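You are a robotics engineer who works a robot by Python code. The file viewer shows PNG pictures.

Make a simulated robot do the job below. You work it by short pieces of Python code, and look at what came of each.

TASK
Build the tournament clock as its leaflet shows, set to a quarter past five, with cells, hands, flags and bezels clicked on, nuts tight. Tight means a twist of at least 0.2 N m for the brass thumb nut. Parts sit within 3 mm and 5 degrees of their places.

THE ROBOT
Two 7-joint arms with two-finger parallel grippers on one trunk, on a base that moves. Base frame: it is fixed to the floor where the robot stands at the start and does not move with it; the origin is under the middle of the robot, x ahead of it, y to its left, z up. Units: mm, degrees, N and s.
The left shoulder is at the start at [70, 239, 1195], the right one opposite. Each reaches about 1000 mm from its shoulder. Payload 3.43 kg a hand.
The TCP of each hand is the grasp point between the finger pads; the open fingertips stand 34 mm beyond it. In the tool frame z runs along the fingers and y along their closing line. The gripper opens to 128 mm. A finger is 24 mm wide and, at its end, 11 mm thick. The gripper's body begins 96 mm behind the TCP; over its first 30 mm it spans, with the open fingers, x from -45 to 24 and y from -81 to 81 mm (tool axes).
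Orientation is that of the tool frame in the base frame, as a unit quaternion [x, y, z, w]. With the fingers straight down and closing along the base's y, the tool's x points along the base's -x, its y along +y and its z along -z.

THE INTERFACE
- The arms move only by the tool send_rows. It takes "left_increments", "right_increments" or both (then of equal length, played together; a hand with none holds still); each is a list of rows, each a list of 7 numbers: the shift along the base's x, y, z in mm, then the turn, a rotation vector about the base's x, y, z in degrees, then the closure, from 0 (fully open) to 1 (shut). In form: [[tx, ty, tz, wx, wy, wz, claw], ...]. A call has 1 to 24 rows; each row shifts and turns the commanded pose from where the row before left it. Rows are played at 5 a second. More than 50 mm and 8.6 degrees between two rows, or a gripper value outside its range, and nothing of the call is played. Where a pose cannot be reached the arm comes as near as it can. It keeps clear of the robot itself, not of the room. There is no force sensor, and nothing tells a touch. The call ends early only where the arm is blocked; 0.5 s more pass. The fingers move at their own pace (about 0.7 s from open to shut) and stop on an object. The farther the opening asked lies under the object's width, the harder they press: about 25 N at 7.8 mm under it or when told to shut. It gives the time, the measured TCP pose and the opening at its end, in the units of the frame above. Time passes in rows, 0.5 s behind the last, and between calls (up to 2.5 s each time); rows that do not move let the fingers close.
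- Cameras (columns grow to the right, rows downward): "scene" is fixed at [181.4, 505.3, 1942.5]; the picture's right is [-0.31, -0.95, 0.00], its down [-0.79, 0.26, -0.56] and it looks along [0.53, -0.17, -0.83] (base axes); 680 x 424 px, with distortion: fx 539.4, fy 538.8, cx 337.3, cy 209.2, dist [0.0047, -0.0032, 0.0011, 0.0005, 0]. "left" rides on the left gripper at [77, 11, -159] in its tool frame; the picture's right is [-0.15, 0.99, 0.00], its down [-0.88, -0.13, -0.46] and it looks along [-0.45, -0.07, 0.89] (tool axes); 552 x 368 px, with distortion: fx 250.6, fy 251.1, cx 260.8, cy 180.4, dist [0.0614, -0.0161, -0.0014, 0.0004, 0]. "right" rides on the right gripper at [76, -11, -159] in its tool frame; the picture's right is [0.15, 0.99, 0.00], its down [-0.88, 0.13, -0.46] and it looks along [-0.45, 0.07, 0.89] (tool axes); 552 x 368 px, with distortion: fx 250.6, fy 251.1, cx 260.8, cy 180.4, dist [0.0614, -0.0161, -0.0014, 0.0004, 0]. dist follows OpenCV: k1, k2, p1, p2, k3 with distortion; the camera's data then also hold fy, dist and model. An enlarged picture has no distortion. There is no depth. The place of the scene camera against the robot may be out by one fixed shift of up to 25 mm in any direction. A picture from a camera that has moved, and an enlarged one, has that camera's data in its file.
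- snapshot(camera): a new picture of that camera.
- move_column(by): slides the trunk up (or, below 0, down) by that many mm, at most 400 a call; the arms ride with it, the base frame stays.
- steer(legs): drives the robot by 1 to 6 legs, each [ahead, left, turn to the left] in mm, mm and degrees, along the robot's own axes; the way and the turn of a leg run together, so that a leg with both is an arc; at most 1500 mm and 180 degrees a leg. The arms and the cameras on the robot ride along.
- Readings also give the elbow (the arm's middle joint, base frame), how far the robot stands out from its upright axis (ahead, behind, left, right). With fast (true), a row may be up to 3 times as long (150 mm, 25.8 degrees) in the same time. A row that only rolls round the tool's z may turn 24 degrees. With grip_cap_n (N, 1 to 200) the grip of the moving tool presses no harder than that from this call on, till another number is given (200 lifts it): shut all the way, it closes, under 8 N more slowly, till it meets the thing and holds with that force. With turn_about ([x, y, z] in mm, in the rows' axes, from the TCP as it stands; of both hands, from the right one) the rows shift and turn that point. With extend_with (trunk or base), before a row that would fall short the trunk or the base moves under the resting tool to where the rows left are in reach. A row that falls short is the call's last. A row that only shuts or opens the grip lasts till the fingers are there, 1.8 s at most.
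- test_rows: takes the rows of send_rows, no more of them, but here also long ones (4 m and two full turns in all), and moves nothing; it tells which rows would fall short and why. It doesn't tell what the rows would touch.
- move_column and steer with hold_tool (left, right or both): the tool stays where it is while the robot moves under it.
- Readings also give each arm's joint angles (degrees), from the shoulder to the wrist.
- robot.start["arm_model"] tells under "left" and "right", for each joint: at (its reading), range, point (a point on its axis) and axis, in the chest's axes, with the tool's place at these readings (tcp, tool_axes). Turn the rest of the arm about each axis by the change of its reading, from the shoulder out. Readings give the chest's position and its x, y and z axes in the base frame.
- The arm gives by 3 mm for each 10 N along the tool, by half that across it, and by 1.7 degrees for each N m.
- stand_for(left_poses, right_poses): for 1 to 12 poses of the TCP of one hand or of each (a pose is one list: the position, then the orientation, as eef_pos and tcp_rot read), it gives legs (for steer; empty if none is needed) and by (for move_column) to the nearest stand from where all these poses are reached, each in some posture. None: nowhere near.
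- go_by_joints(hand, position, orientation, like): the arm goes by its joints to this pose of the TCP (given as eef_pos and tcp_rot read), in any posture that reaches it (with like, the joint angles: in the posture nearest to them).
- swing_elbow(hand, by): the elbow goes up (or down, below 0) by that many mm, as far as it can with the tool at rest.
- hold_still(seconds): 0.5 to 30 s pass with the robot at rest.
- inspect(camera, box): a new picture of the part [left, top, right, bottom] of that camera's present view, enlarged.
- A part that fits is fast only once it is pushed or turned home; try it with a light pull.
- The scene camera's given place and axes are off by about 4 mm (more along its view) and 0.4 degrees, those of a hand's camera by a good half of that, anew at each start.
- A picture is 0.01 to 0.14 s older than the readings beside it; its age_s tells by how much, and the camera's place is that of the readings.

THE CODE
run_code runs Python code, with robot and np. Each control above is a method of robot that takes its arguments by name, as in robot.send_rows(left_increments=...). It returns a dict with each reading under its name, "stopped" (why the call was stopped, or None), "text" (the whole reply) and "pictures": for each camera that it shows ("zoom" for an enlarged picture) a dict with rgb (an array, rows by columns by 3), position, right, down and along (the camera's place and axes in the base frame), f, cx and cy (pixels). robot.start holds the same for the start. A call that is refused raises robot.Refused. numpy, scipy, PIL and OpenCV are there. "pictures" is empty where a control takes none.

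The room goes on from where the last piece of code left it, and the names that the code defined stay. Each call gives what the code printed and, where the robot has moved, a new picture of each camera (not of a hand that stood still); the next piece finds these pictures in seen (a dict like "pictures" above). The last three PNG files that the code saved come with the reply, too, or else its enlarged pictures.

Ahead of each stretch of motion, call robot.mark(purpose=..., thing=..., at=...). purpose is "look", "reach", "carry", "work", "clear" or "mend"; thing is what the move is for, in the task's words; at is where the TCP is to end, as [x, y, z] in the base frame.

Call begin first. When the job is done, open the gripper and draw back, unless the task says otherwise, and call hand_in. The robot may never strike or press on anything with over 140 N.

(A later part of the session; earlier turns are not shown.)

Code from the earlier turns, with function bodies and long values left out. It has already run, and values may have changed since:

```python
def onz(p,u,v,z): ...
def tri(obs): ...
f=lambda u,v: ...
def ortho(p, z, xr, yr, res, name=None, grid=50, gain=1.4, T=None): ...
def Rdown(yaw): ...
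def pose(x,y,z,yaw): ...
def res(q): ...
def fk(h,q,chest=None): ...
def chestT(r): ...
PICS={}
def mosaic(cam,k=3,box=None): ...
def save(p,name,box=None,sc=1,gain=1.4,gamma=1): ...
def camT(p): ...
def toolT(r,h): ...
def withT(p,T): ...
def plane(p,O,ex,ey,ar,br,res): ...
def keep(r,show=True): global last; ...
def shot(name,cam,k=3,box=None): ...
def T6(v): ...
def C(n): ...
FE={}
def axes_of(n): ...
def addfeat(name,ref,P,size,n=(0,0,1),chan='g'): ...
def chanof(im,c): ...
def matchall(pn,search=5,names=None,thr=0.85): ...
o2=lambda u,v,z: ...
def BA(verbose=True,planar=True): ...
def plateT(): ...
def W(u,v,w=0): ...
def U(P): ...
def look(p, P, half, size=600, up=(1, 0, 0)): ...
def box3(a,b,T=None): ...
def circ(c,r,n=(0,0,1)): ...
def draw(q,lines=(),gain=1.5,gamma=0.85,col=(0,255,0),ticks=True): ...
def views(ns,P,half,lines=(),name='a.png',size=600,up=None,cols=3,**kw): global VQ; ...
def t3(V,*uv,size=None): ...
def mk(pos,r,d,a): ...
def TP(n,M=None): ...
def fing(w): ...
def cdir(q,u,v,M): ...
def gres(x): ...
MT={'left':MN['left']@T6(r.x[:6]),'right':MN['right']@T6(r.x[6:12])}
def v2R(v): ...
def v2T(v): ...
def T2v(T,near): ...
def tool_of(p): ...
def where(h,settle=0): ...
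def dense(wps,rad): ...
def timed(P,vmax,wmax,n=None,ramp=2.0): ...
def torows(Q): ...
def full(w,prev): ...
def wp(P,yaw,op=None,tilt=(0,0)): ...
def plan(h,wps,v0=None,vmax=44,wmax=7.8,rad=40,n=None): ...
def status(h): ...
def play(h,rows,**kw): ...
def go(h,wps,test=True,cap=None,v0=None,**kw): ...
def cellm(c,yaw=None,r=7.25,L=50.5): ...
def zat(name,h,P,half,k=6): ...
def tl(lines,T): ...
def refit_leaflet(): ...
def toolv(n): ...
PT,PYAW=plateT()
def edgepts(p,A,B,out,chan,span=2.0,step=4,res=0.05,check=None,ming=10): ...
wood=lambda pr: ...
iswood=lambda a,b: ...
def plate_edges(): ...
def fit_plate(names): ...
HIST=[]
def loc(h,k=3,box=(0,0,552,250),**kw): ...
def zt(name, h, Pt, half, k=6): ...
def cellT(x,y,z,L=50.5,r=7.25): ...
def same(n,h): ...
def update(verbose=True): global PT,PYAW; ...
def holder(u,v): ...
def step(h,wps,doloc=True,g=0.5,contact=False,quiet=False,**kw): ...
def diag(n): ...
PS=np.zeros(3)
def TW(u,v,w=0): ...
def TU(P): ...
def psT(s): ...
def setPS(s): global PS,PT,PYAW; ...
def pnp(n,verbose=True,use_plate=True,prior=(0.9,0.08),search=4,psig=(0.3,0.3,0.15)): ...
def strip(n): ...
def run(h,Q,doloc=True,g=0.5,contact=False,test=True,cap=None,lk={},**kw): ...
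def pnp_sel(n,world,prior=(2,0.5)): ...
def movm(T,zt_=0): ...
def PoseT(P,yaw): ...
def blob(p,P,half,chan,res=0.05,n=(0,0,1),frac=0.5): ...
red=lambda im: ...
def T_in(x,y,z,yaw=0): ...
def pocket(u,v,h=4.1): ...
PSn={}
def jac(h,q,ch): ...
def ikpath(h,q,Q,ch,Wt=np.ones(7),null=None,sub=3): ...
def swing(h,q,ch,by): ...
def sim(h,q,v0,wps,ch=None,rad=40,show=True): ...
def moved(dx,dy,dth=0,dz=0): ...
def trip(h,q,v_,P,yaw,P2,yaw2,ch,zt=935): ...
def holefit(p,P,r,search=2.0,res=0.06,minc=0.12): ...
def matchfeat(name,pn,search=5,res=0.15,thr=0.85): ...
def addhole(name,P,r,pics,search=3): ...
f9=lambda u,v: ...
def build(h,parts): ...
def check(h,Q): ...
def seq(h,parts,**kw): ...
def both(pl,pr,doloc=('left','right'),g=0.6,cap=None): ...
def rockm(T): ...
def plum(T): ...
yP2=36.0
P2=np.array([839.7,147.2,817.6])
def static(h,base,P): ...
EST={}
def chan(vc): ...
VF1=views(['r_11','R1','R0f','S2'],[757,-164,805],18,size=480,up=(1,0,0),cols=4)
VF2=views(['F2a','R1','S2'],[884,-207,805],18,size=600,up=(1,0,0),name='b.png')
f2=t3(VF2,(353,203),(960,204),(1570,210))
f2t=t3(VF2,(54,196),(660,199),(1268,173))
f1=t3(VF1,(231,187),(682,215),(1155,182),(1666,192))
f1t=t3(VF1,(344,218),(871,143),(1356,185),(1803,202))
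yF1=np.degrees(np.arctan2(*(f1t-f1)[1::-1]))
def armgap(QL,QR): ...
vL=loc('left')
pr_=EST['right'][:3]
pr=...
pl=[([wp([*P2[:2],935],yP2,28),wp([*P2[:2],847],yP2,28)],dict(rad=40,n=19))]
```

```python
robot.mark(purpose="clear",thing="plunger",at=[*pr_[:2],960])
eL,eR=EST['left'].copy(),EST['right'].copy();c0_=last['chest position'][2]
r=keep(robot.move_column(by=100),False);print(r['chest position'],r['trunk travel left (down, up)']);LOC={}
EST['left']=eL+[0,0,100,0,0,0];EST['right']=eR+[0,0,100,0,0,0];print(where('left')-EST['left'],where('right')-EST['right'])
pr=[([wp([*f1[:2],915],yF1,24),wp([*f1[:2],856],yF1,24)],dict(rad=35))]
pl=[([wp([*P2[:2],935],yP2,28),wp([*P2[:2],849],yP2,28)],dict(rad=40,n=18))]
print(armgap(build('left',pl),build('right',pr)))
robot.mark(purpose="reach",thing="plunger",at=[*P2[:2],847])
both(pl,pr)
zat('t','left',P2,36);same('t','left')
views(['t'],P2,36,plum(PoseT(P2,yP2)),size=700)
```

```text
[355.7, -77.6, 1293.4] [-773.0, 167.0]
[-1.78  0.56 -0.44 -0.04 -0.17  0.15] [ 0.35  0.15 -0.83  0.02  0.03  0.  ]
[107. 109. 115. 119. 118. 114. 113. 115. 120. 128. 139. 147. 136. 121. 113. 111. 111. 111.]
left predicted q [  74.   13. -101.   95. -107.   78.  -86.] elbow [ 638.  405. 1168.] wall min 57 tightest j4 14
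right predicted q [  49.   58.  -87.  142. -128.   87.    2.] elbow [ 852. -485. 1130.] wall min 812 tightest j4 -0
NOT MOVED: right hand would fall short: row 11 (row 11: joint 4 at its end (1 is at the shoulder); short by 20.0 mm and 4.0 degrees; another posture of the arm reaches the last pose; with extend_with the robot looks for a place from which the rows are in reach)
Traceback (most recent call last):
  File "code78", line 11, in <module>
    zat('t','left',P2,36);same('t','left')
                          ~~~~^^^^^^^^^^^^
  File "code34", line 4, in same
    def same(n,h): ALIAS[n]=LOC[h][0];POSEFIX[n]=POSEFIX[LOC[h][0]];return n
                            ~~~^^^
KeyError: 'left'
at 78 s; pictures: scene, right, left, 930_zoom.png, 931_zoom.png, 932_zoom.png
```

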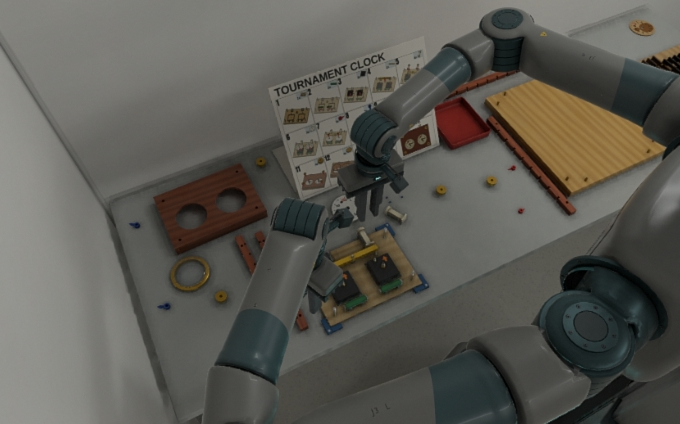

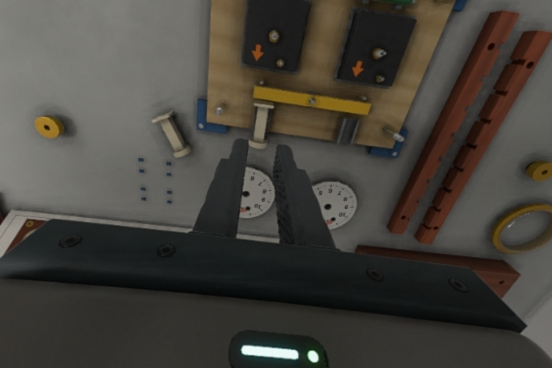

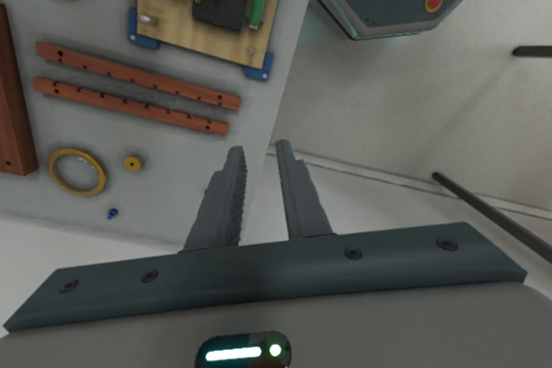

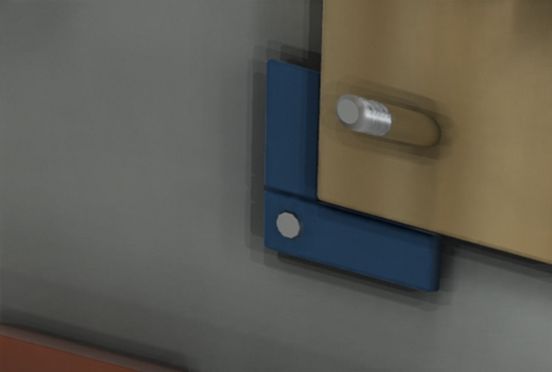

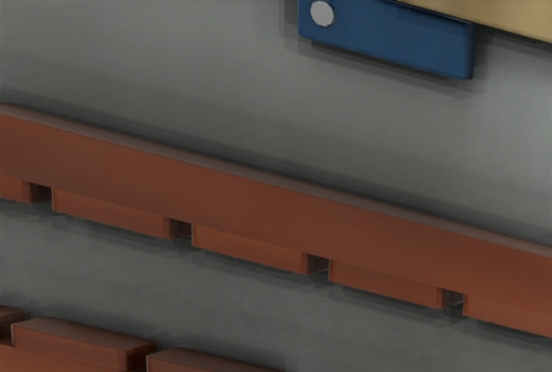

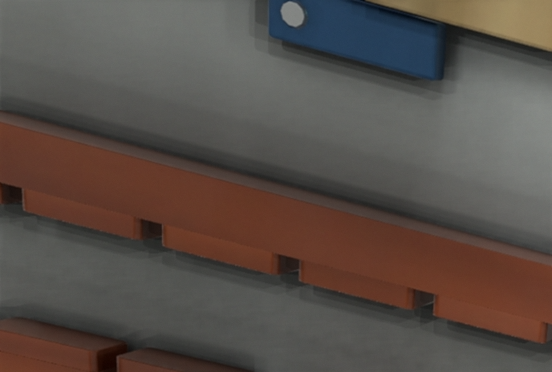

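```python
def tst(h,parts):
    Q=build(h,parts);check(h,Q);t=robot.test_rows(**{h+'_increments':torows(Q[np.unique(np.linspace(0,len(Q)-1,min(len(Q),25)).round().astype(int))])})['text'];print(t[:260])
for z in(856,850,845):
    print(z);tst('right',[([wp([810,-120,900],yF1,24),wp([*f1[:2],z],yF1,24),wp([*f1[:2],837],yF1,24)],dict(rad=10))])
tst('right',[([wp([*f2[:2],900],-90,24),wp([*f2[:2],837],-90,24)],dict(rad=30))])
```

```text
856
every row is in reach
850
every row is in reach
845
every row is in reach
every row is in reach
at 78 s; pictures: scene
```

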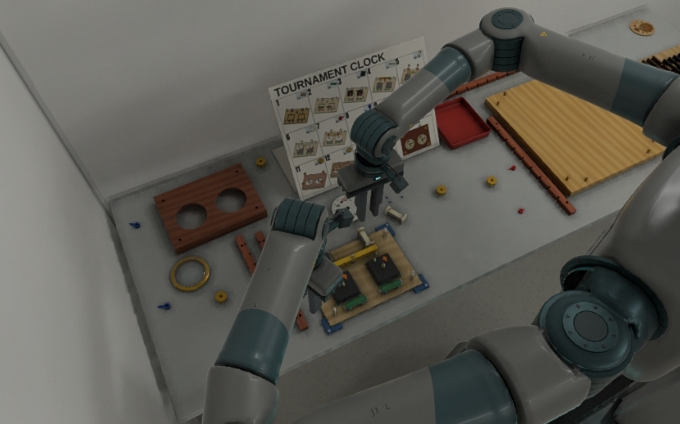

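```python
pr=[([wp([810,-115,900],yF1+8,24),wp([*f1[:2],852],yF1,24)],dict(rad=25))]
pl=[([wp([*P2[:2],935],yP2,28),wp([*P2[:2],849],yP2,28)],dict(rad=40,n=18))]
print(armgap(build('left',pl),build('right',pr)))
both(pl,pr)
zat('t','left',P2,36);same('t','left')
views(['t'],P2,36,plum(PoseT(P2,yP2)),size=700)
```

```text
[107. 110. 115. 120. 120. 117. 116. 118. 123. 130. 139. 140. 135. 122. 114. 112. 111. 111.]
left predicted q [  74.   13. -101.   95. -107.   78.  -86.] elbow [ 638.  405. 1168.] wall min 57 tightest j4 14
right predicted q [  64.   58. -105.  141. -129.   79.    8.] elbow [ 881. -466. 1172.] wall min 812 tightest j4 3
left at [839.64 148.1  848.97  36.08  -0.06  -0.07] plate [ 119.42 -157.34   38.02] open 27.8 elbow [636.5, 409.1, 1170.3] q [74.1, 13.3, -100.9, 95.3, -107.3, 77.1, -85.8]
l_31 pts 3 edge 49 fix [-0.3   0.24  0.25 -0.03 -0.06  0.03] PS [-0.01 -2.93  0.03] res 1.20 tip sd (plate,world) [0.1  0.09 0.19 0.08 0.08 0.19]
l_31 tool [840.23 147.85 848.89  36.02  -0.08  -0.12] plate [ 120.09 -154.72   37.95] yaw rel 27.34
left 18 rows; miss [ 0.62  0.56 -0.11  0.02 -0.08 -0.12]
right at [ 757.84 -161.66  851.29  -71.8     0.16    0.05] plate [  -8.06 -448.25   40.35] open 24.1 elbow [884.5, -464.6, 1169.6] q [64.0, 57.4, -105.8, 142.1, -129.2, 79.2, 9.5]
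r_32 pts 2 edge 0 fix [ 1.01  0.75 -1.17 -0.02  0.03  0.01] PS [-0.01 -2.93  0.03] res 0.55 tip sd (plate,world) [1.21 0.32 0.26 0.11 0.1  0.26]
r_32 tool [ 758.92 -161.33  852.69  -71.79    0.16    0.01] plate [  -6.95 -448.09   41.75] yaw rel -80.46
right 18 rows; miss [-0.08 -1.07  0.69 -0.16  0.16  0.01]
at 83 s; pictures: scene, right, left, a.png
```

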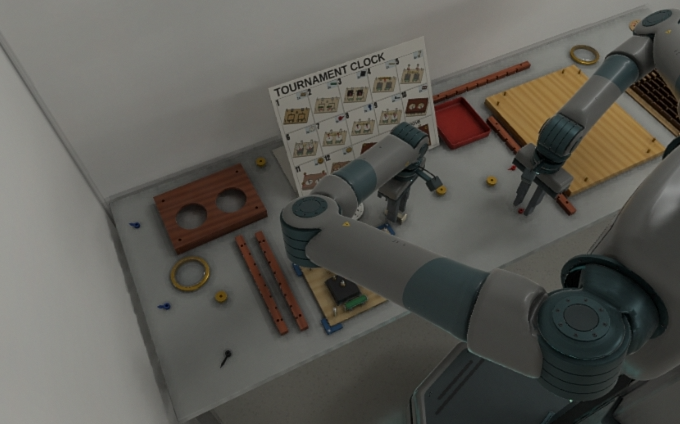

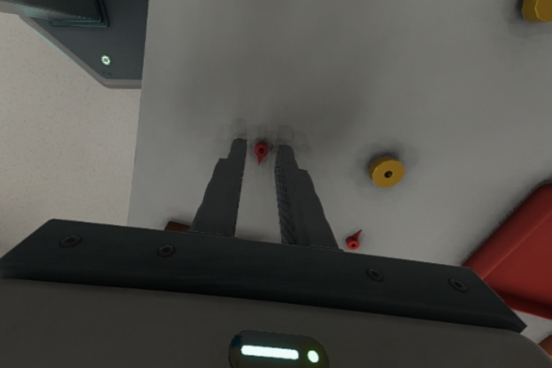

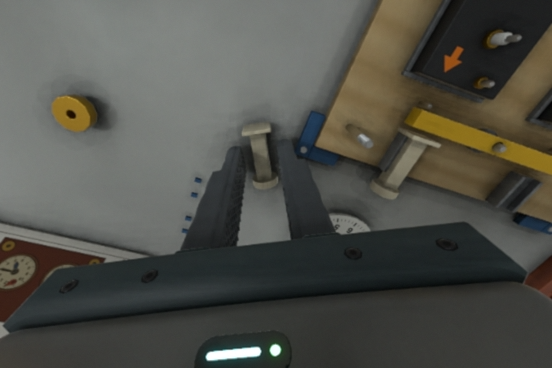

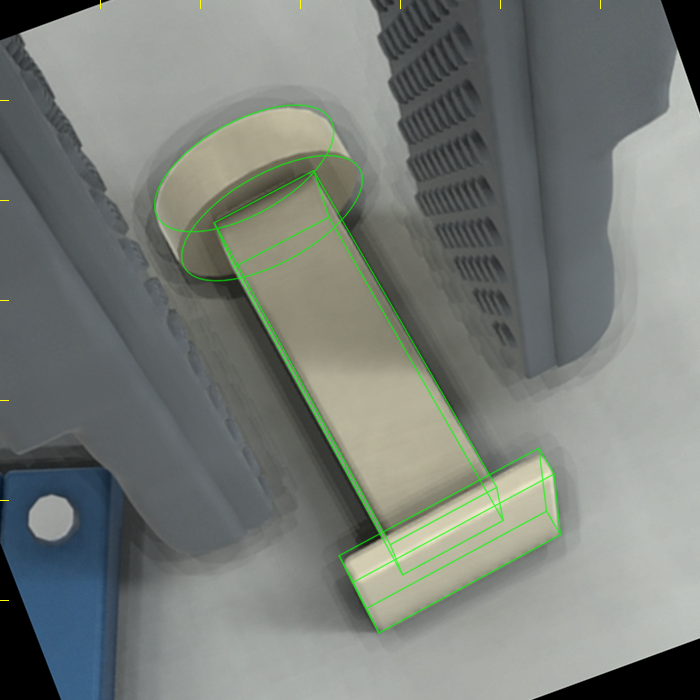

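```python
_pe=plate_edges
CURCAM=[None]
def plate_edges():
    d=_pe();c=CURCAM[0]
    return d if c is None else {k:v for k,v in d.items() if (c-v[0])@v[2]<8}
_pnp=pnp
def pnp(n,**kw):
    CURCAM[0]=np.array(PICS[n]['position'])
    try: return _pnp(n,**kw)
    finally: CURCAM[0]=None
setPS([-0.05,-0.25,0.06]);v=pnp(LOC['left'][0]);print(v);setPS([-0.05,-0.25,0.06])
v=seq('left',[([wp([*P2[:2],846.8],yP2,22)],dict(n=1)),('grip',22),('grip',0)],doloc=True,contact=True,cap=25);setPS([-0.05,-0.25,0.06])
gz=v[2]-P2[2];print(gz)
robot.mark(purpose="carry",thing="plunger",at=list(W(86.5,51.9,48)))
p0=EST['left'][:3]
v=seq('left',[([wp([*p0[:2],925],yP2),wp(W(86.3,51.9,114),PYAW),wp(W(86.3,51.9,gz+18+16),PYAW)],dict(rad=40))],g=0.55)
zat('t','left',W(75,52,15),40);same('t','left')
views(['t'],W(75,52,15),36,chan(51.9)+plum(v2T(v)@T_in(0,0,gz)),size=900)
```

```text
l_31 pts 3 edge 34 fix [-0.34  0.18  0.26 -0.04 -0.06  0.03] PS [-0.02 -0.25  0.05] res 0.33 tip sd (plate,world) [0.1  0.32 0.18 0.08 0.08 0.18]
[840.23 147.83 848.88  36.02  -0.07  -0.12]
left at [838.9  149.1  849.08  36.04  -0.01   0.02] plate [ 118.92 -156.03   38.14] open 10.7 elbow [634.8, 407.2, 1169.2] q [74.0, 13.3, -101.0, 95.1, -107.3, 77.1, -85.9]
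l_33 pts 4 edge 36 fix [-1.54 -0.37  1.36 -0.02  0.01  0.02] PS [-0.01 -0.25  0.04] res 0.46 tip sd (plate,world) [0.09 0.33 0.1  0.06 0.09 0.1 ]
l_33 tool [839.92 147.94 847.74  36.03   0.03   0.01] plate [ 119.76 -157.29   36.8 ] yaw rel 27.34
3 rows; miss(plate axes) [0.32 0.69 0.94 0.03 0.03 0.01]
30.138577147302726
left predicted q [  79.   38. -102.  103. -103.   74. -131.] elbow [ 508.  533. 1216.] wall min 147 tightest j6 34
left at [775.1  348.67 876.98   8.87   0.12   0.1 ] plate [86.07 50.9  66.04] open 10.6 elbow [508.0, 535.1, 1209.8] q [78.1, 37.9, -101.3, 103.2, -104.1, 74.6, -130.1]
l_34 pts 10 edge 79 fix [-0.24 -0.43  0.84  0.01  0.14  0.09] PS [-0.   -0.31  0.05] res 0.46 tip sd (plate,world) [0.06 0.07 0.09 0.07 0.1  0.09]
l_34 tool [775.08 348.87 876.03   8.86   0.28   0.11] plate [86.03 51.18 65.09] yaw rel 0.16
10 rows; miss(plate axes) [-0.22 -0.8   0.95  0.15  0.28  0.11]
at 87 s; pictures: scene, left, a.png
```

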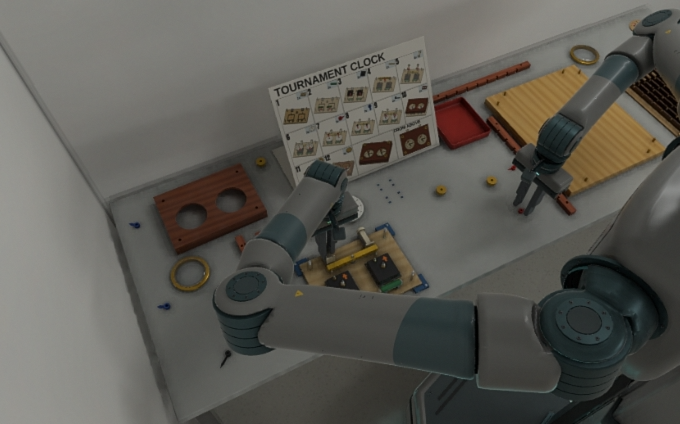

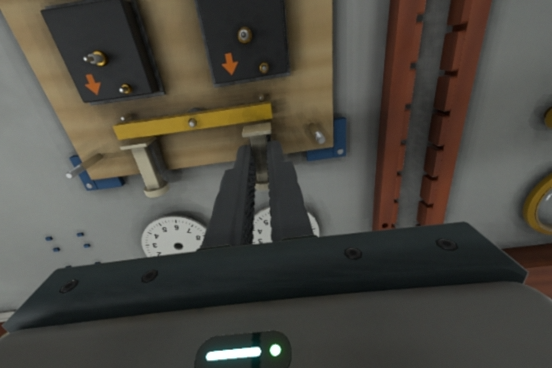

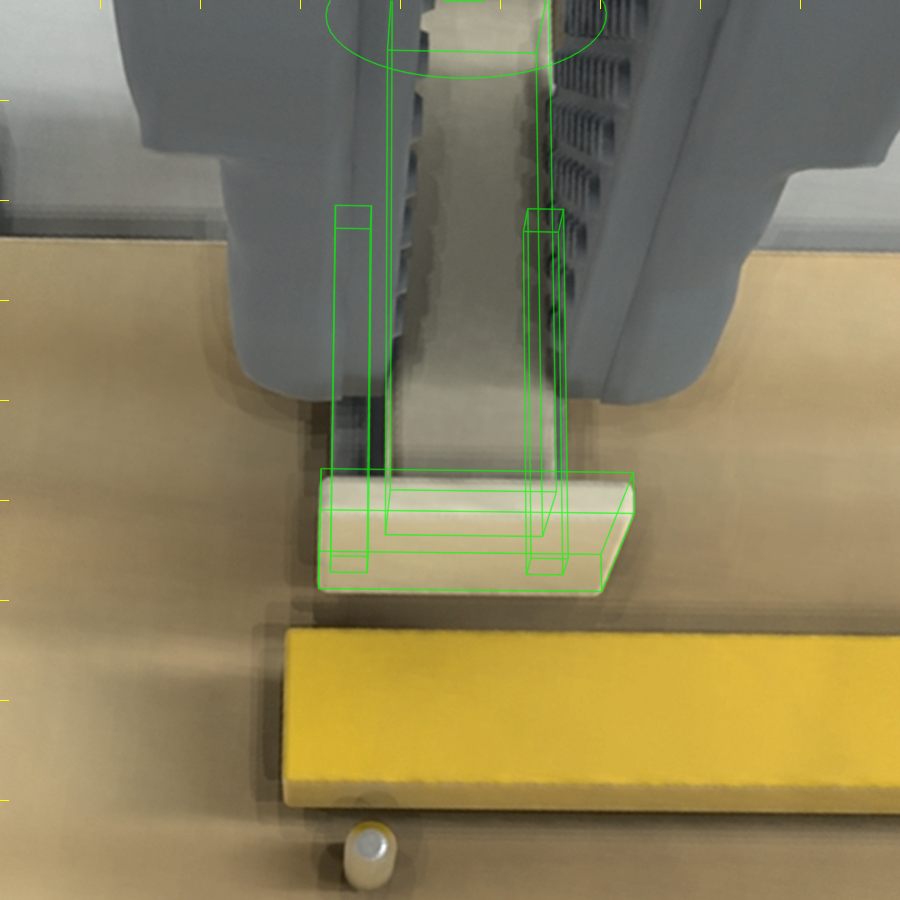

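```python
v=seq('left',[([wp(W(86.6,51.85,57),PYAW),wp(W(86.6,51.85,47.4),PYAW)],dict(vmax=4.5,rad=2))],contact=True)
zat('t','left',W(75,52,15),40);same('t','left')
views(['t'],W(75,52,15),36,chan(51.9)+plum(v2T(v)@T_in(0.5,0,gz)),size=700)
```

```text
left predicted q [  77.   38. -102.  102. -105.   73. -131.] elbow [ 509.  530. 1202.] wall min 150 tightest j6 41
left at [775.2  347.92 864.13   8.49  -0.11  -0.15] plate [86.   50.21 53.19] open 10.6 elbow [509.6, 532.8, 1206.2] q [76.9, 37.6, -101.5, 102.2, -104.9, 73.4, -131.0]
l_35 pts 7 edge 75 fix [ 0.25  0.3  -0.2   0.02  0.01  0.05] PS [ 0.03 -0.4   0.07] res 0.30 tip sd (plate,world) [0.07 0.07 0.12 0.08 0.09 0.12]
l_35 tool [775.32 348.19 864.41   8.45  -0.08  -0.13] plate [86.15 50.53 53.47] yaw rel -0.27
6 rows; miss(plate axes) [-0.44 -1.38  6.07 -0.25 -0.08 -0.13]
at 89 s; pictures: scene, left, a.png
```

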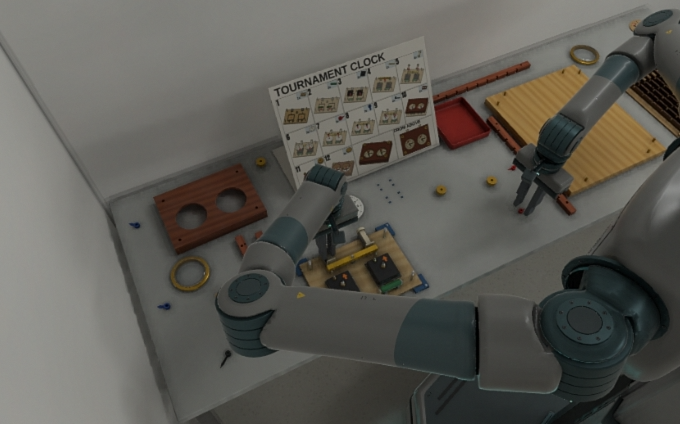

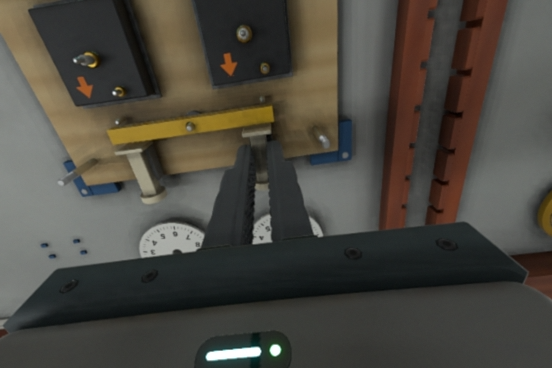

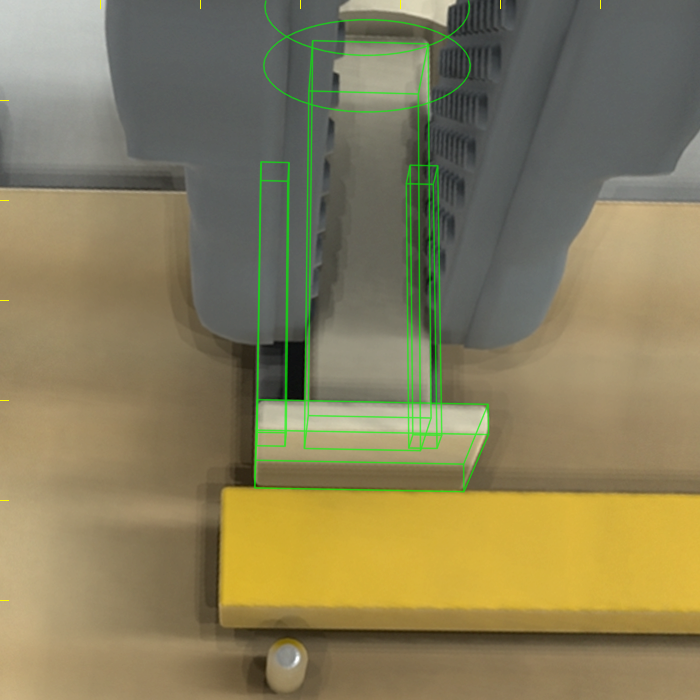

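```python
def twist(a,b): return np.r_[b[:3]-a[:3],(v2R(b)*v2R(a).inv()).as_rotvec()]
np.set_printoptions(precision=2,suppress=True,linewidth=200)
for h in('right','left'):
    Hh=[x for x in HIST if x[0]==h]
    for a,b in zip(Hh[:-1],Hh[1:]):
        dc=twist(b[1],b[2]);da=twist(a[3],b[3])
        if np.linalg.norm(dc[:3])>30 or np.linalg.norm(dc[:3])<0.5: continue
        q=b[4][h+'_joint angles'];J=jac(h,q,chestT(b[4]))[2].copy();J[:3]/=1000;Jp=np.linalg.pinv(J);s=np.array([1e-3]*3+[1]*3)
        print(h[0],'t%.0f'%b[4]['time'],'cmd',np.degrees(Jp@(dc*s)),'err',np.degrees(Jp@((da-dc)*s)),'read-cmd',np.array(q)-a[4][h+'_joint angles']-np.degrees(Jp@(dc*s)),(da-dc)[:3])
```

```text
r t14 cmd [-1.22  0.01 -1.32 -0.71 -0.9  -0.99 -0.67] err [-0.04 -0.18 -0.15 -0.23 -0.02  0.02 -0.39] read-cmd [ 0.02 -0.21 -0.18 -0.29  0.   -0.01 -0.33] [-0.15  0.58 -1.08]
r t16 cmd [-0.79  0.03 -0.86 -0.26 -0.72 -0.66  0.12] err [ 0.25  0.14  0.14  0.51 -0.05  0.07  0.04] read-cmd [ 0.29 -0.03  0.16  0.16  0.22  0.16 -0.12] [-0.22 -1.07  2.22]
r t17 cmd [ 0.44 -0.03  0.52  0.12  0.4   0.36  0.03] err [-0.27 -0.11 -0.22 -0.48  0.05 -0.01  0.11] read-cmd [-0.24  0.13 -0.22 -0.12  0.   -0.06  0.07] [ 0.45  0.25 -2.86]
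r t18 cmd [-0.2   0.01 -0.24 -0.07 -0.18 -0.16 -0.02] err [ 0.02  0.25  0.1   0.36 -0.01 -0.07  0.18] read-cmd [ 0.    0.09  0.04  0.27 -0.12 -0.14  0.22] [-0.02 -1.17  0.67]
r t21 cmd [-0.09 -0.02 -0.09 -0.03 -0.08 -0.04  0.05] err [0.09 0.   0.07 0.18 0.05 0.03 0.04] read-cmd [-0.01  0.02  0.09  0.03 -0.02  0.04 -0.05] [-0.7   0.7   1.33]
r t26 cmd [-1.79 -0.15 -2.09 -0.99 -2.03 -1.22 -0.22] err [0.3  0.04 0.26 0.39 0.18 0.21 0.25] read-cmd [0.19 0.05 0.29 0.29 0.23 0.22 0.22] [-0.57 -0.72  3.37]
r t27 cmd [0.48 0.08 0.55 0.38 0.54 0.34 0.16] err [-0.45 -0.12 -0.58 -0.43 -0.53 -0.28 -0.1 ] read-cmd [-0.38  0.02 -0.45 -0.28 -0.44 -0.24 -0.26] [ 0.44  0.54 -6.1 ]
r t28 cmd [-0.2  -0.01 -0.23 -0.11 -0.23 -0.15 -0.09] err [ 0.08 -0.12  0.17  0.02  0.34  0.17  0.08] read-cmd [ 0.1  -0.09  0.03 -0.09  0.13  0.05  0.09] [-1.49  0.11  1.54]
r t38 cmd [-1.42 -0.13 -1.52 -0.6  -1.26 -1.21 -0.14] err [ 0.05 -0.02 -0.    0.13 -0.19 -0.08  0.34] read-cmd [-2.08  0.03  1.22 -0.3  -2.34  1.81 -0.06] [-0.11  0.55  0.37]
r t49 cmd [-0.65  0.01 -0.74 -0.09 -0.68 -0.4   0.03] err [ 0.06 -0.1   0.01  0.13 -0.1   0.03  0.27] read-cmd [ 0.05 -0.01  0.04  0.19 -0.02 -0.    0.17] [-0.79  0.48  0.58]
r t50 cmd [-0.62  0.06 -0.62 -0.35 -0.52 -0.42 -0.32] err [ 0.11  0.14  0.08  0.27 -0.09 -0.02  0.18] read-cmd [ 0.12  0.04  0.12  0.15 -0.08  0.02  0.12] [ 0.25 -0.51  1.21]
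r t68 cmd [-0.19 -0.12 -0.22 -0.06 -0.27 -0.09  0.04] err [ 0.13  0.16  0.2   0.06  0.29  0.05 -0.08] read-cmd [-0.21  0.02 -0.28 -0.24 -0.13 -0.31 -0.04] [ 0.53 -0.61  2.07]
r t76 cmd [-1.09 -0.02 -0.78 -0.6  -1.02 -0.86 -0.35] err [ 0.05  0.21  0.04  0.11 -0.06 -0.08 -0.13] read-cmd [-0.01  0.32  0.08  0.2  -0.08 -0.14 -0.15] [ 1.51 -0.54  0.67]
l t61 cmd [-1.01 -1.12 -1.68 -1.47  0.12 -2.69 -0.33] err [ 0.1  -0.1   0.18 -0.17 -0.04  0.35 -0.09] read-cmd [-0.29 -0.08  0.48 -0.13 -0.02  0.19 -0.07] [0.84 0.85 1.42]
l t67 cmd [-2.49 -0.46 -1.33 -1.11 -2.88 -2.67 -0.  ] err [ 0.01  0.23  0.05  0.36 -0.22 -0.15  0.09] read-cmd [-0.31  0.26  0.43  0.51 -0.22 -0.03  0.  ] [-0.7  -0.13  0.92]
l t84 cmd [-0.16 -0.1  -0.11 -0.17 -0.11 -0.07 -0.02] err [ 0.1   0.02  0.03  0.03  0.12  0.12 -0.01] read-cmd [ 0.06  0.1   0.01 -0.03  0.11  0.07 -0.08] [0.   0.47 0.98]
l t89 cmd [-1.45 -0.43 -0.5  -1.41 -1.09 -1.43 -0.57] err [ 0.41  0.25  0.22  0.61  0.35  0.2  -0.14] read-cmd [ 0.25  0.13  0.3   0.41  0.29  0.23 -0.33] [-0.18 -1.06  5.65]
at 89 s; pictures: none, as the robot has not moved
```

```python
robot.mark(purpose="mend",thing="plunger",at=list(W(86.6,51.85,48)))
v=seq('left',[([wp(W(86.8,52.2,52.5),PYAW)],dict(n=2)),([wp(W(86.8,53.5,52),PYAW)],dict(n=2)),([wp(W(86.8,53.0,47.2),PYAW)],dict(n=3))],contact=True)
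zat('t','left',W(75,52,15),40);same('t','left')
views(['t'],W(75,52,15),36,chan(51.9)+plum(v2T(v)@T_in(0.5,0,gz)),size=700)
```

```text
left predicted q [  77.   38. -101.  102. -105.   73. -131.] elbow [ 507.  529. 1206.] wall min 153 tightest j7 41
left at [775.74 350.56 859.05   8.64   0.13  -0.02] plate [86.92 52.81 48.11] open 10.6 elbow [507.4, 533.2, 1205.0] q [76.7, 37.5, -102.4, 101.6, -105.3, 72.4, -131.1]
l_36 pts 6 edge 73 fix [ 0.15 -0.4   0.16 -0.04 -0.06  0.02] PS [ 0.05 -0.09  0.17] res 0.37 tip sd (plate,world) [0.08 0.07 0.14 0.09 0.1  0.14]
l_36 tool [775.56 350.53 858.77   8.6    0.08  -0.06] plate [86.8  52.34 47.82] yaw rel -0.23
7 rows; miss(plate axes) [-0.06 -0.19  0.62 -0.13  0.08 -0.06]
at 91 s; pictures: scene, left, a.png
```

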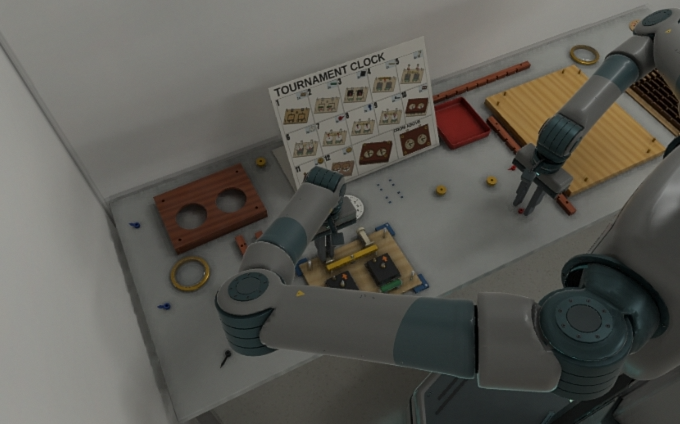

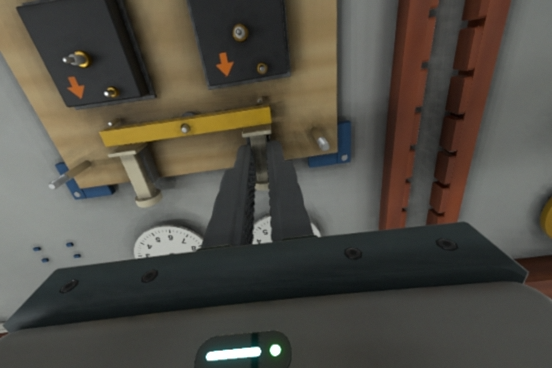

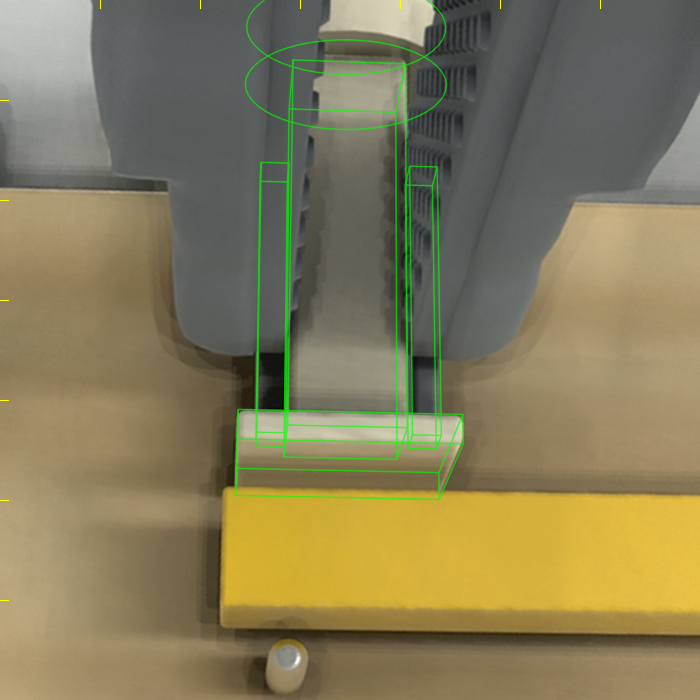

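```python
pd=['L1z','l_18','R1z','r_3','r_4','l_23','l_24','S1p','r_8','l_34']
addhole('dAc',[880.6,376.2,814.05],5.3,pd);addhole('dAf',[898.5,392.5,814.05],3.8,pd)
addhole('dBc',[895,258.5,814.05],5.3,pd);addhole('dBf',[917,268,814.05],3.8,pd)
for k in 'AB':
    d_=FE['d%sf'%k]['P']-FE['d%sc'%k]['P'];print(k,np.linalg.norm(d_[:2]),np.degrees(np.arctan2(d_[1],d_[0])))
zat('mvL_c','left',W(10,56,25),28);same('mvL_c','left');PSn['mvL_c']=PS.copy();zat('mvR_c','left',W(10,-48,25),28);same('mvR_c','left');PSn['mvR_c']=PS.copy()
def inplate(n):
    # camera of picture n, re-expressed for the plate's present pose
    return withT(C(n),PT@np.linalg.inv(psT(PSn[n]))@camT(C(n)))
VL=views([inplate(n) for n in('mvL_a','mvL_b','mvL_c')],W(11,57,27),22,size=620,gain=1.6)
VR=views([inplate(n) for n in('mvR_a','mvR_b','mvR_c')],W(11,-47,27),22,size=620,gain=1.6,name='b.png')
views(['r_3','r_4','R1z'],FE['dAc']['P'],55,circ(FE['dAc']['P'],40)+circ(FE['dAc']['P']-[0,0,3],40),size=620,name='c.png')
```

```text
dAc [880.25 373.89 814.04] r 5.34 {'L1z': np.float64(0.11), 'l_18': np.float64(0.04), 'R1z': np.float64(0.03), 'r_3': np.float64(0.01), 'l_23': np.float64(0.04), 'l_24': np.float64(0.03), 'S1p': np.float64(0.1)}
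dAf [897.95 390.21 813.99] r 3.85 {'L1z': np.float64(0.1), 'l_18': np.float64(0.03), 'R1z': np.float64(0.04), 'l_23': np.float64(0.03), 'l_24': np.float64(0.03), 'S1p': np.float64(0.1)}
dBc [894.73 256.47 814.03] r 5.35 {'L1z': np.float64(0.08), 'l_18': np.float64(0.03), 'R1z': np.float64(0.07), 'l_23': np.float64(0.02), 'l_24': np.float64(0.01), 'S1p': np.float64(0.17), 'r_8': np.float64(0.02)}
dBf [916.9  265.72 814.04] r 3.84 {'L1z': np.float64(0.09), 'l_18': np.float64(0.02), 'R1z': np.float64(0.04), 'l_23': np.float64(0.02), 'l_24': np.float64(0.03), 'S1p': np.float64(0.15), 'r_8': np.float64(0.01)}
A 24.07329014847892 42.668558185178036
B 24.025847694283854 22.6348145816483
at 91 s; pictures: a.png, b.png, c.png
```

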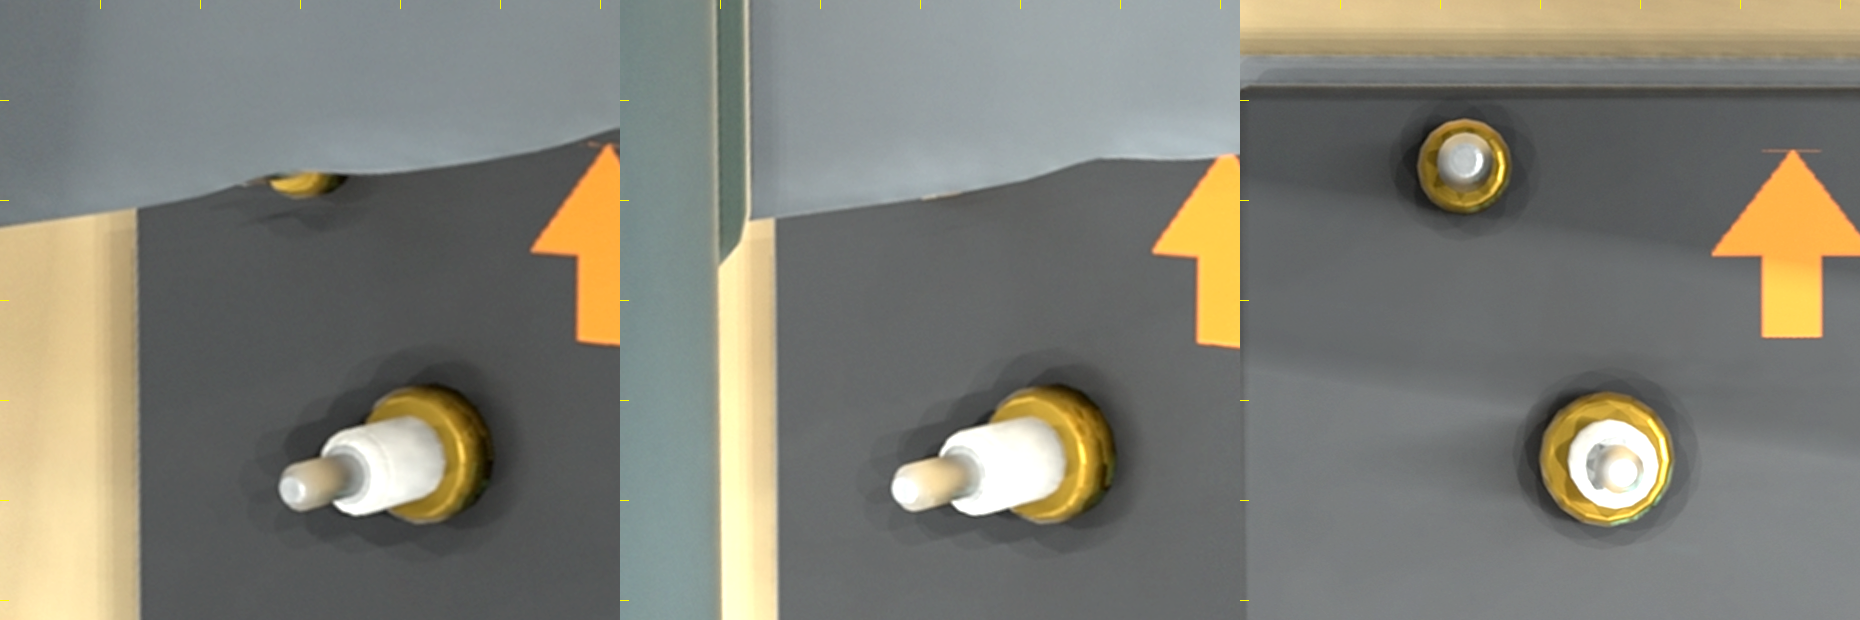

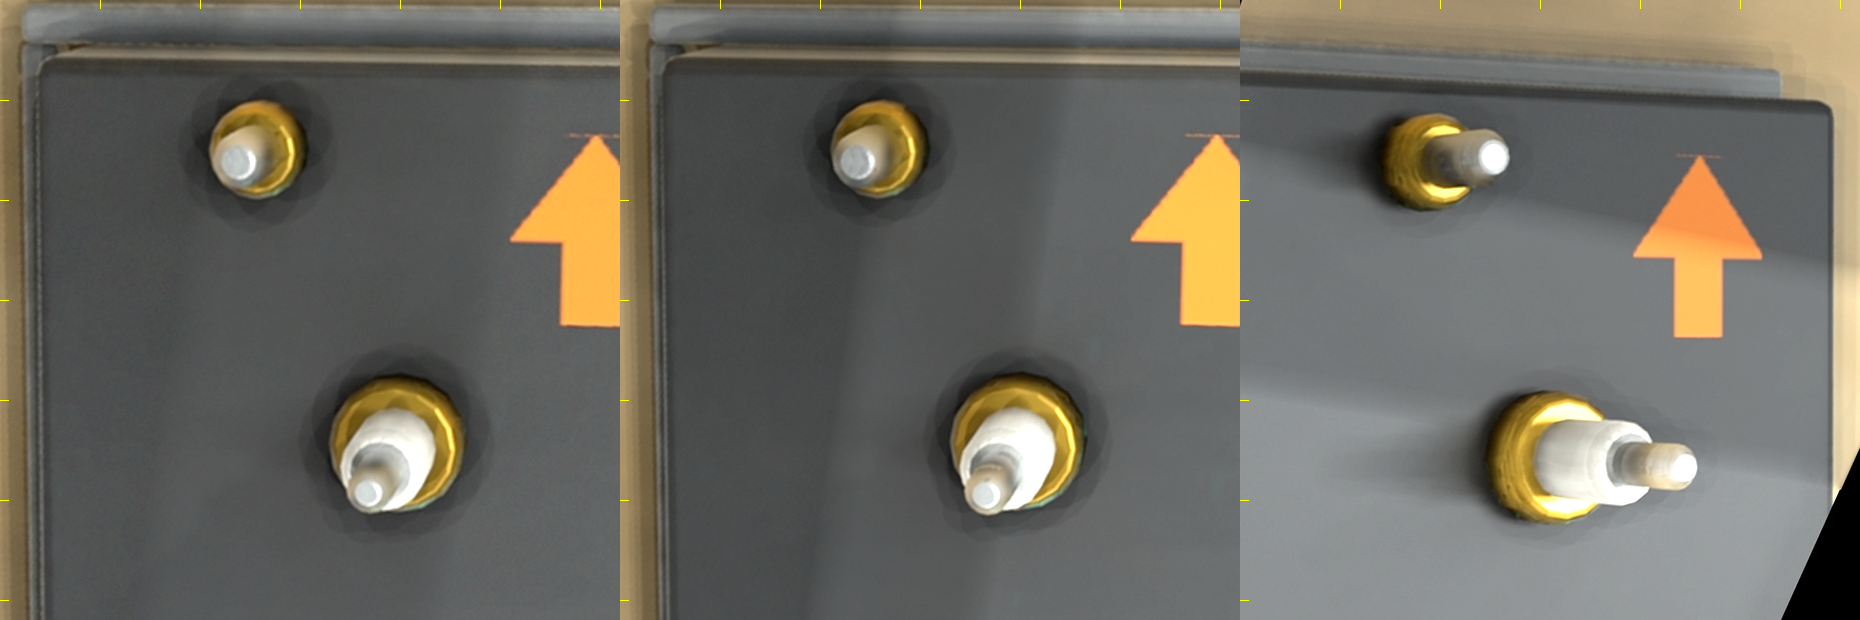

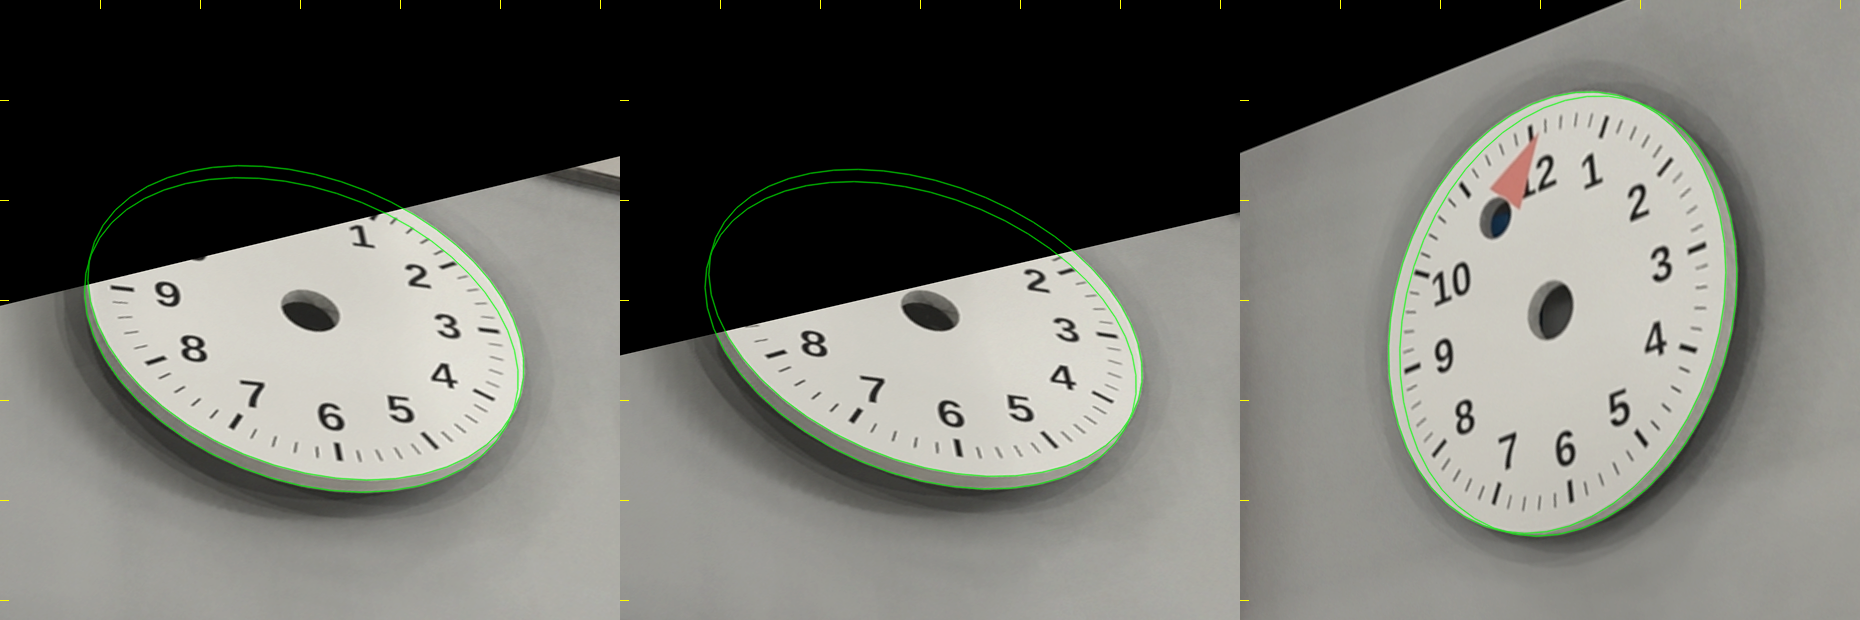

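```python
SL=U(t3(VL,(292,489),(905,490),(1622,470)));SR=U(t3(VR,(368,492),(985,494),(1683,468)));FR=U(t3(VR,(236,161),(856,162),(1494,157)))
FL=U(onz(VL[2],1464-1240,159,W(0,0,FR[2])[2]));print(FL)
print('hour pipe top',U(t3(VR,(380,470),(999,470),(1628,463))));print('collar',U(onz(VL[2],1606-1240,458,W(0,0,20)[2])))
for s,f in((SL,FL),(SR,FR)): d_=f-s;print(np.hypot(*d_[:2]),np.degrees(np.arctan2(d_[1],d_[0])))
ang=lambda d:np.degrees(np.arctan2(d[1],d[0]))
dA=FE['dAc']['P'].copy();dB=FE['dBc']['P'].copy();yDA=ang(FE['dAf']['P']-dA)-26.5;yDB=ang(FE['dBf']['P']-dB)-26.5;print(yDA,yDB)
EST['left'][:3]+=PT[:3,:3]@[0,-0.6,0]
robot.mark(purpose="clear",thing="plunger",at=list(W(86.8,52.3,70)))
v=seq('left',[('grip',22)],doloc=False,contact=True)
robot.mark(purpose="reach",thing="dial",at=[*dA[:2],842.5])
p0=EST['left'][:3]
v=seq('left',[([wp([*p0[:2],898],PYAW,30),wp([*dA[:2],898],yDA,98),wp([*dA[:2],843],yDA,96)],dict(rad=25,vmax=30))])
```

```text
plate [ 0.01 52.46 35.95] world [689.77 337.34 846.9 ] err [0.07 0.1  0.16]
plate [ -0.03 -52.3   35.99] world [705.8  233.82 846.93] err [0.06 0.05 0.06]
plate [ 21.62 -41.87  27.89] world [725.59 247.45 838.83] err [0.01 0.07 0.06]
[21.65 63.11 27.89]
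plate [  0.05 -52.28  29.06] world [705.87 233.84 840.  ] err [0.04 0.02 0.05]
hour pipe top [  0.05 -52.28  29.06]
collar [ 0.11 52.59 20.  ]
24.114725813379753 26.202497613948218
24.029105585662915 25.7371063620219
16.168558185178036 -3.8651854183517003
left at [775.2  352.46 857.73   8.67  -0.07   0.06] plate [86.75 54.3  46.79] open 21.8 elbow [506.9, 532.1, 1206.9] q [76.6, 37.6, -102.4, 101.5, -105.2, 72.3, -131.2]
1 rows; miss(plate axes) [-0.12  2.37 -0.41 -0.05 -0.07  0.06]
left predicted q [  76.   26. -100.   76.  -99.   72. -138.] elbow [ 575.  480. 1191.] wall min 149 tightest j7 34
left at [878.66 376.04 841.78  16.05  -0.11   0.16] plate [192.6   61.73  30.84] open 96.1 elbow [575.1, 483.3, 1188.2] q [75.3, 26.3, -99.0, 76.2, -99.4, 71.9, -138.8]
l_37 pts 29 edge 0 fix [-0.31  0.72  0.34 -0.12 -0.   -0.  ] PS [ 0.05 -0.09  0.17] res 0.37 tip sd (plate,world) [0.34 0.59 0.05 0.02 0.02 0.05]
l_37 tool [879.81 375.86 841.97  16.05  -0.1    0.04] plate [193.71  61.37  31.03] yaw rel 7.23
9 rows; miss(plate axes) [-0.13  2.01 -1.03 -0.12 -0.1   0.04]
at 94 s; pictures: scene, left, 1070_zoom.png, 1071_zoom.png, 1072_zoom.png
```

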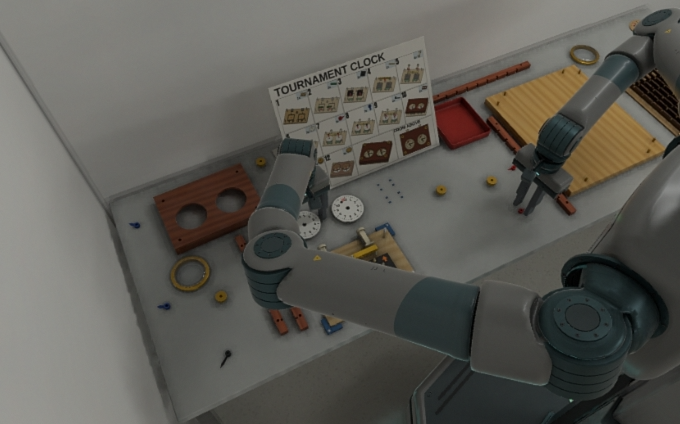

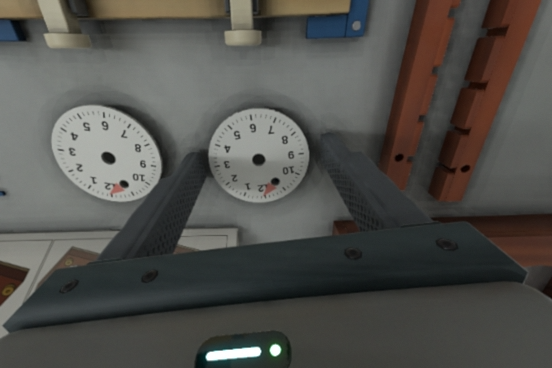

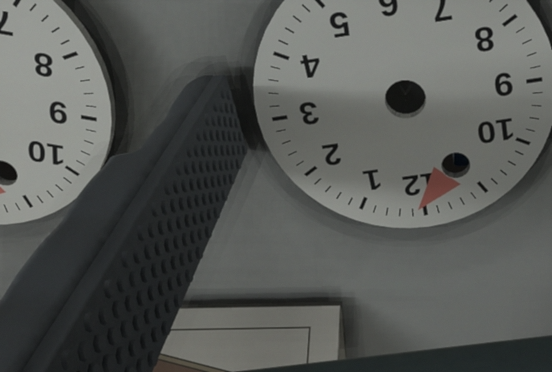

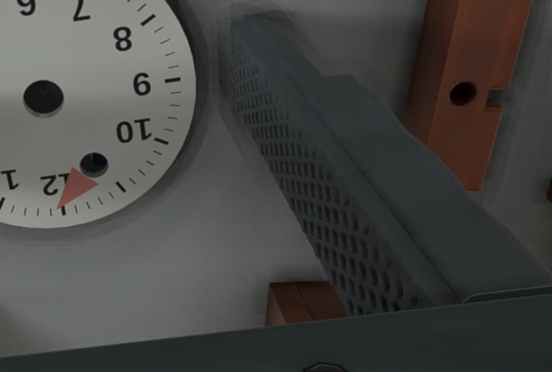

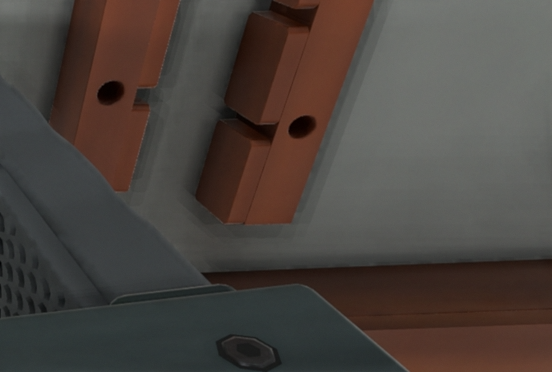

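```python
def gone(pre):
    for k in FE:
        if k.startswith(pre): FE[k]['gone']=True
gone('dA')
v=seq('left',[([wp([*dA[:2],842.5],yDA,88)],dict(n=1)),('grip',88),('grip',0)],doloc=True,contact=True,cap=25)
gz=v[2]-dA[2];print(gz)
robot.mark(purpose="carry",thing="dial",at=list(W(SL[0],SL[1],48)))
p0=EST['left'][:3]
v=seq('left',[([wp([*p0[:2],TW(0,0,100)[2]],yDA),wp(W(SL[0],SL[1],100),PYAW),wp(W(SL[0],SL[1],gz+3+40),PYAW)],dict(rad=28))],g=0.55)
def inhand(name,h,z,pts,**kw):
    p=withT(PICS[name],np.linalg.inv(T_in(0,0,z))@MT[h]);out=[]
    for P,r in pts:
        m=holefit(p,[*P,0],r,**kw);out.append(None if m is None else m[0][:2]);print('in hand (fwd,left)',m)
    return out
q=zt('t2','left',[0,0,gz],45,5)
c,f=inhand('t2','left',gz,[((0,0),5.35),((21.5,10.7),3.85)],search=3);print(ang(f-c),np.linalg.norm(f-c))
V=views([q],[0,0,gz],48,tl(circ((*c,0),40),T_in(0,0,gz)),size=800,up=(-1,0,0))
```

```text
left at [879.51 373.35 843.52  16.06  -0.33  -0.11] plate [193.02  58.94  32.57] open 78.5 elbow [573.0, 481.1, 1190.1] q [75.4, 26.5, -98.9, 76.6, -99.5, 71.8, -138.5]
l_38 pts 17 edge 0 fix [ 0.68 -0.19  0.57 -0.08  0.08  0.04] PS [ 0.05 -0.09  0.17] res 0.43 tip sd (plate,world) [0.34 0.59 0.06 0.03 0.05 0.06]
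l_38 tool [879.7  374.3  843.02  16.06  -0.24  -0.18] plate [193.36  59.85  32.08] yaw rel 7.24
3 rows; miss(plate axes) [-0.48  0.49  0.52 -0.11 -0.24 -0.18]
28.975522757124963
left predicted q [  77.   46. -103.  119. -109.   75. -122.] elbow [ 452.  559. 1218.] wall min 115 tightest j4 25
left at [689.03 338.26 882.65   8.95  -0.03   0.27] plate [-0.58 53.47 71.71] open 78.5 elbow [452.5, 558.5, 1216.3] q [77.8, 46.1, -103.4, 119.0, -108.5, 75.3, -121.9]
l_39 pts 5 edge 119 fix [-0.73 -0.24  0.45 -0.05 -0.02 -0.03] PS [-0.1   0.19  0.17] res 0.64 tip sd (plate,world) [0.05 0.06 0.07 0.05 0.11 0.07]
l_39 tool [689.16 337.47 882.2    8.97  -0.06   0.22] plate [-0.43 52.4  71.26] yaw rel 0.15
9 rows; miss(plate axes) [-0.59  0.22 -0.72  0.15 -0.06  0.22]
in hand (fwd,left) (array([ 0.23, -0.08,  0.  ]), np.float64(5.415903902175406), np.float64(0.037513224804969436))
in hand (fwd,left) (array([21.7 , 10.68,  0.  ]), np.float64(3.9393281775632687), np.float64(0.011840600191130868))
26.613156645401663 24.0169173237461
at 98 s; pictures: scene, left, a.png
```

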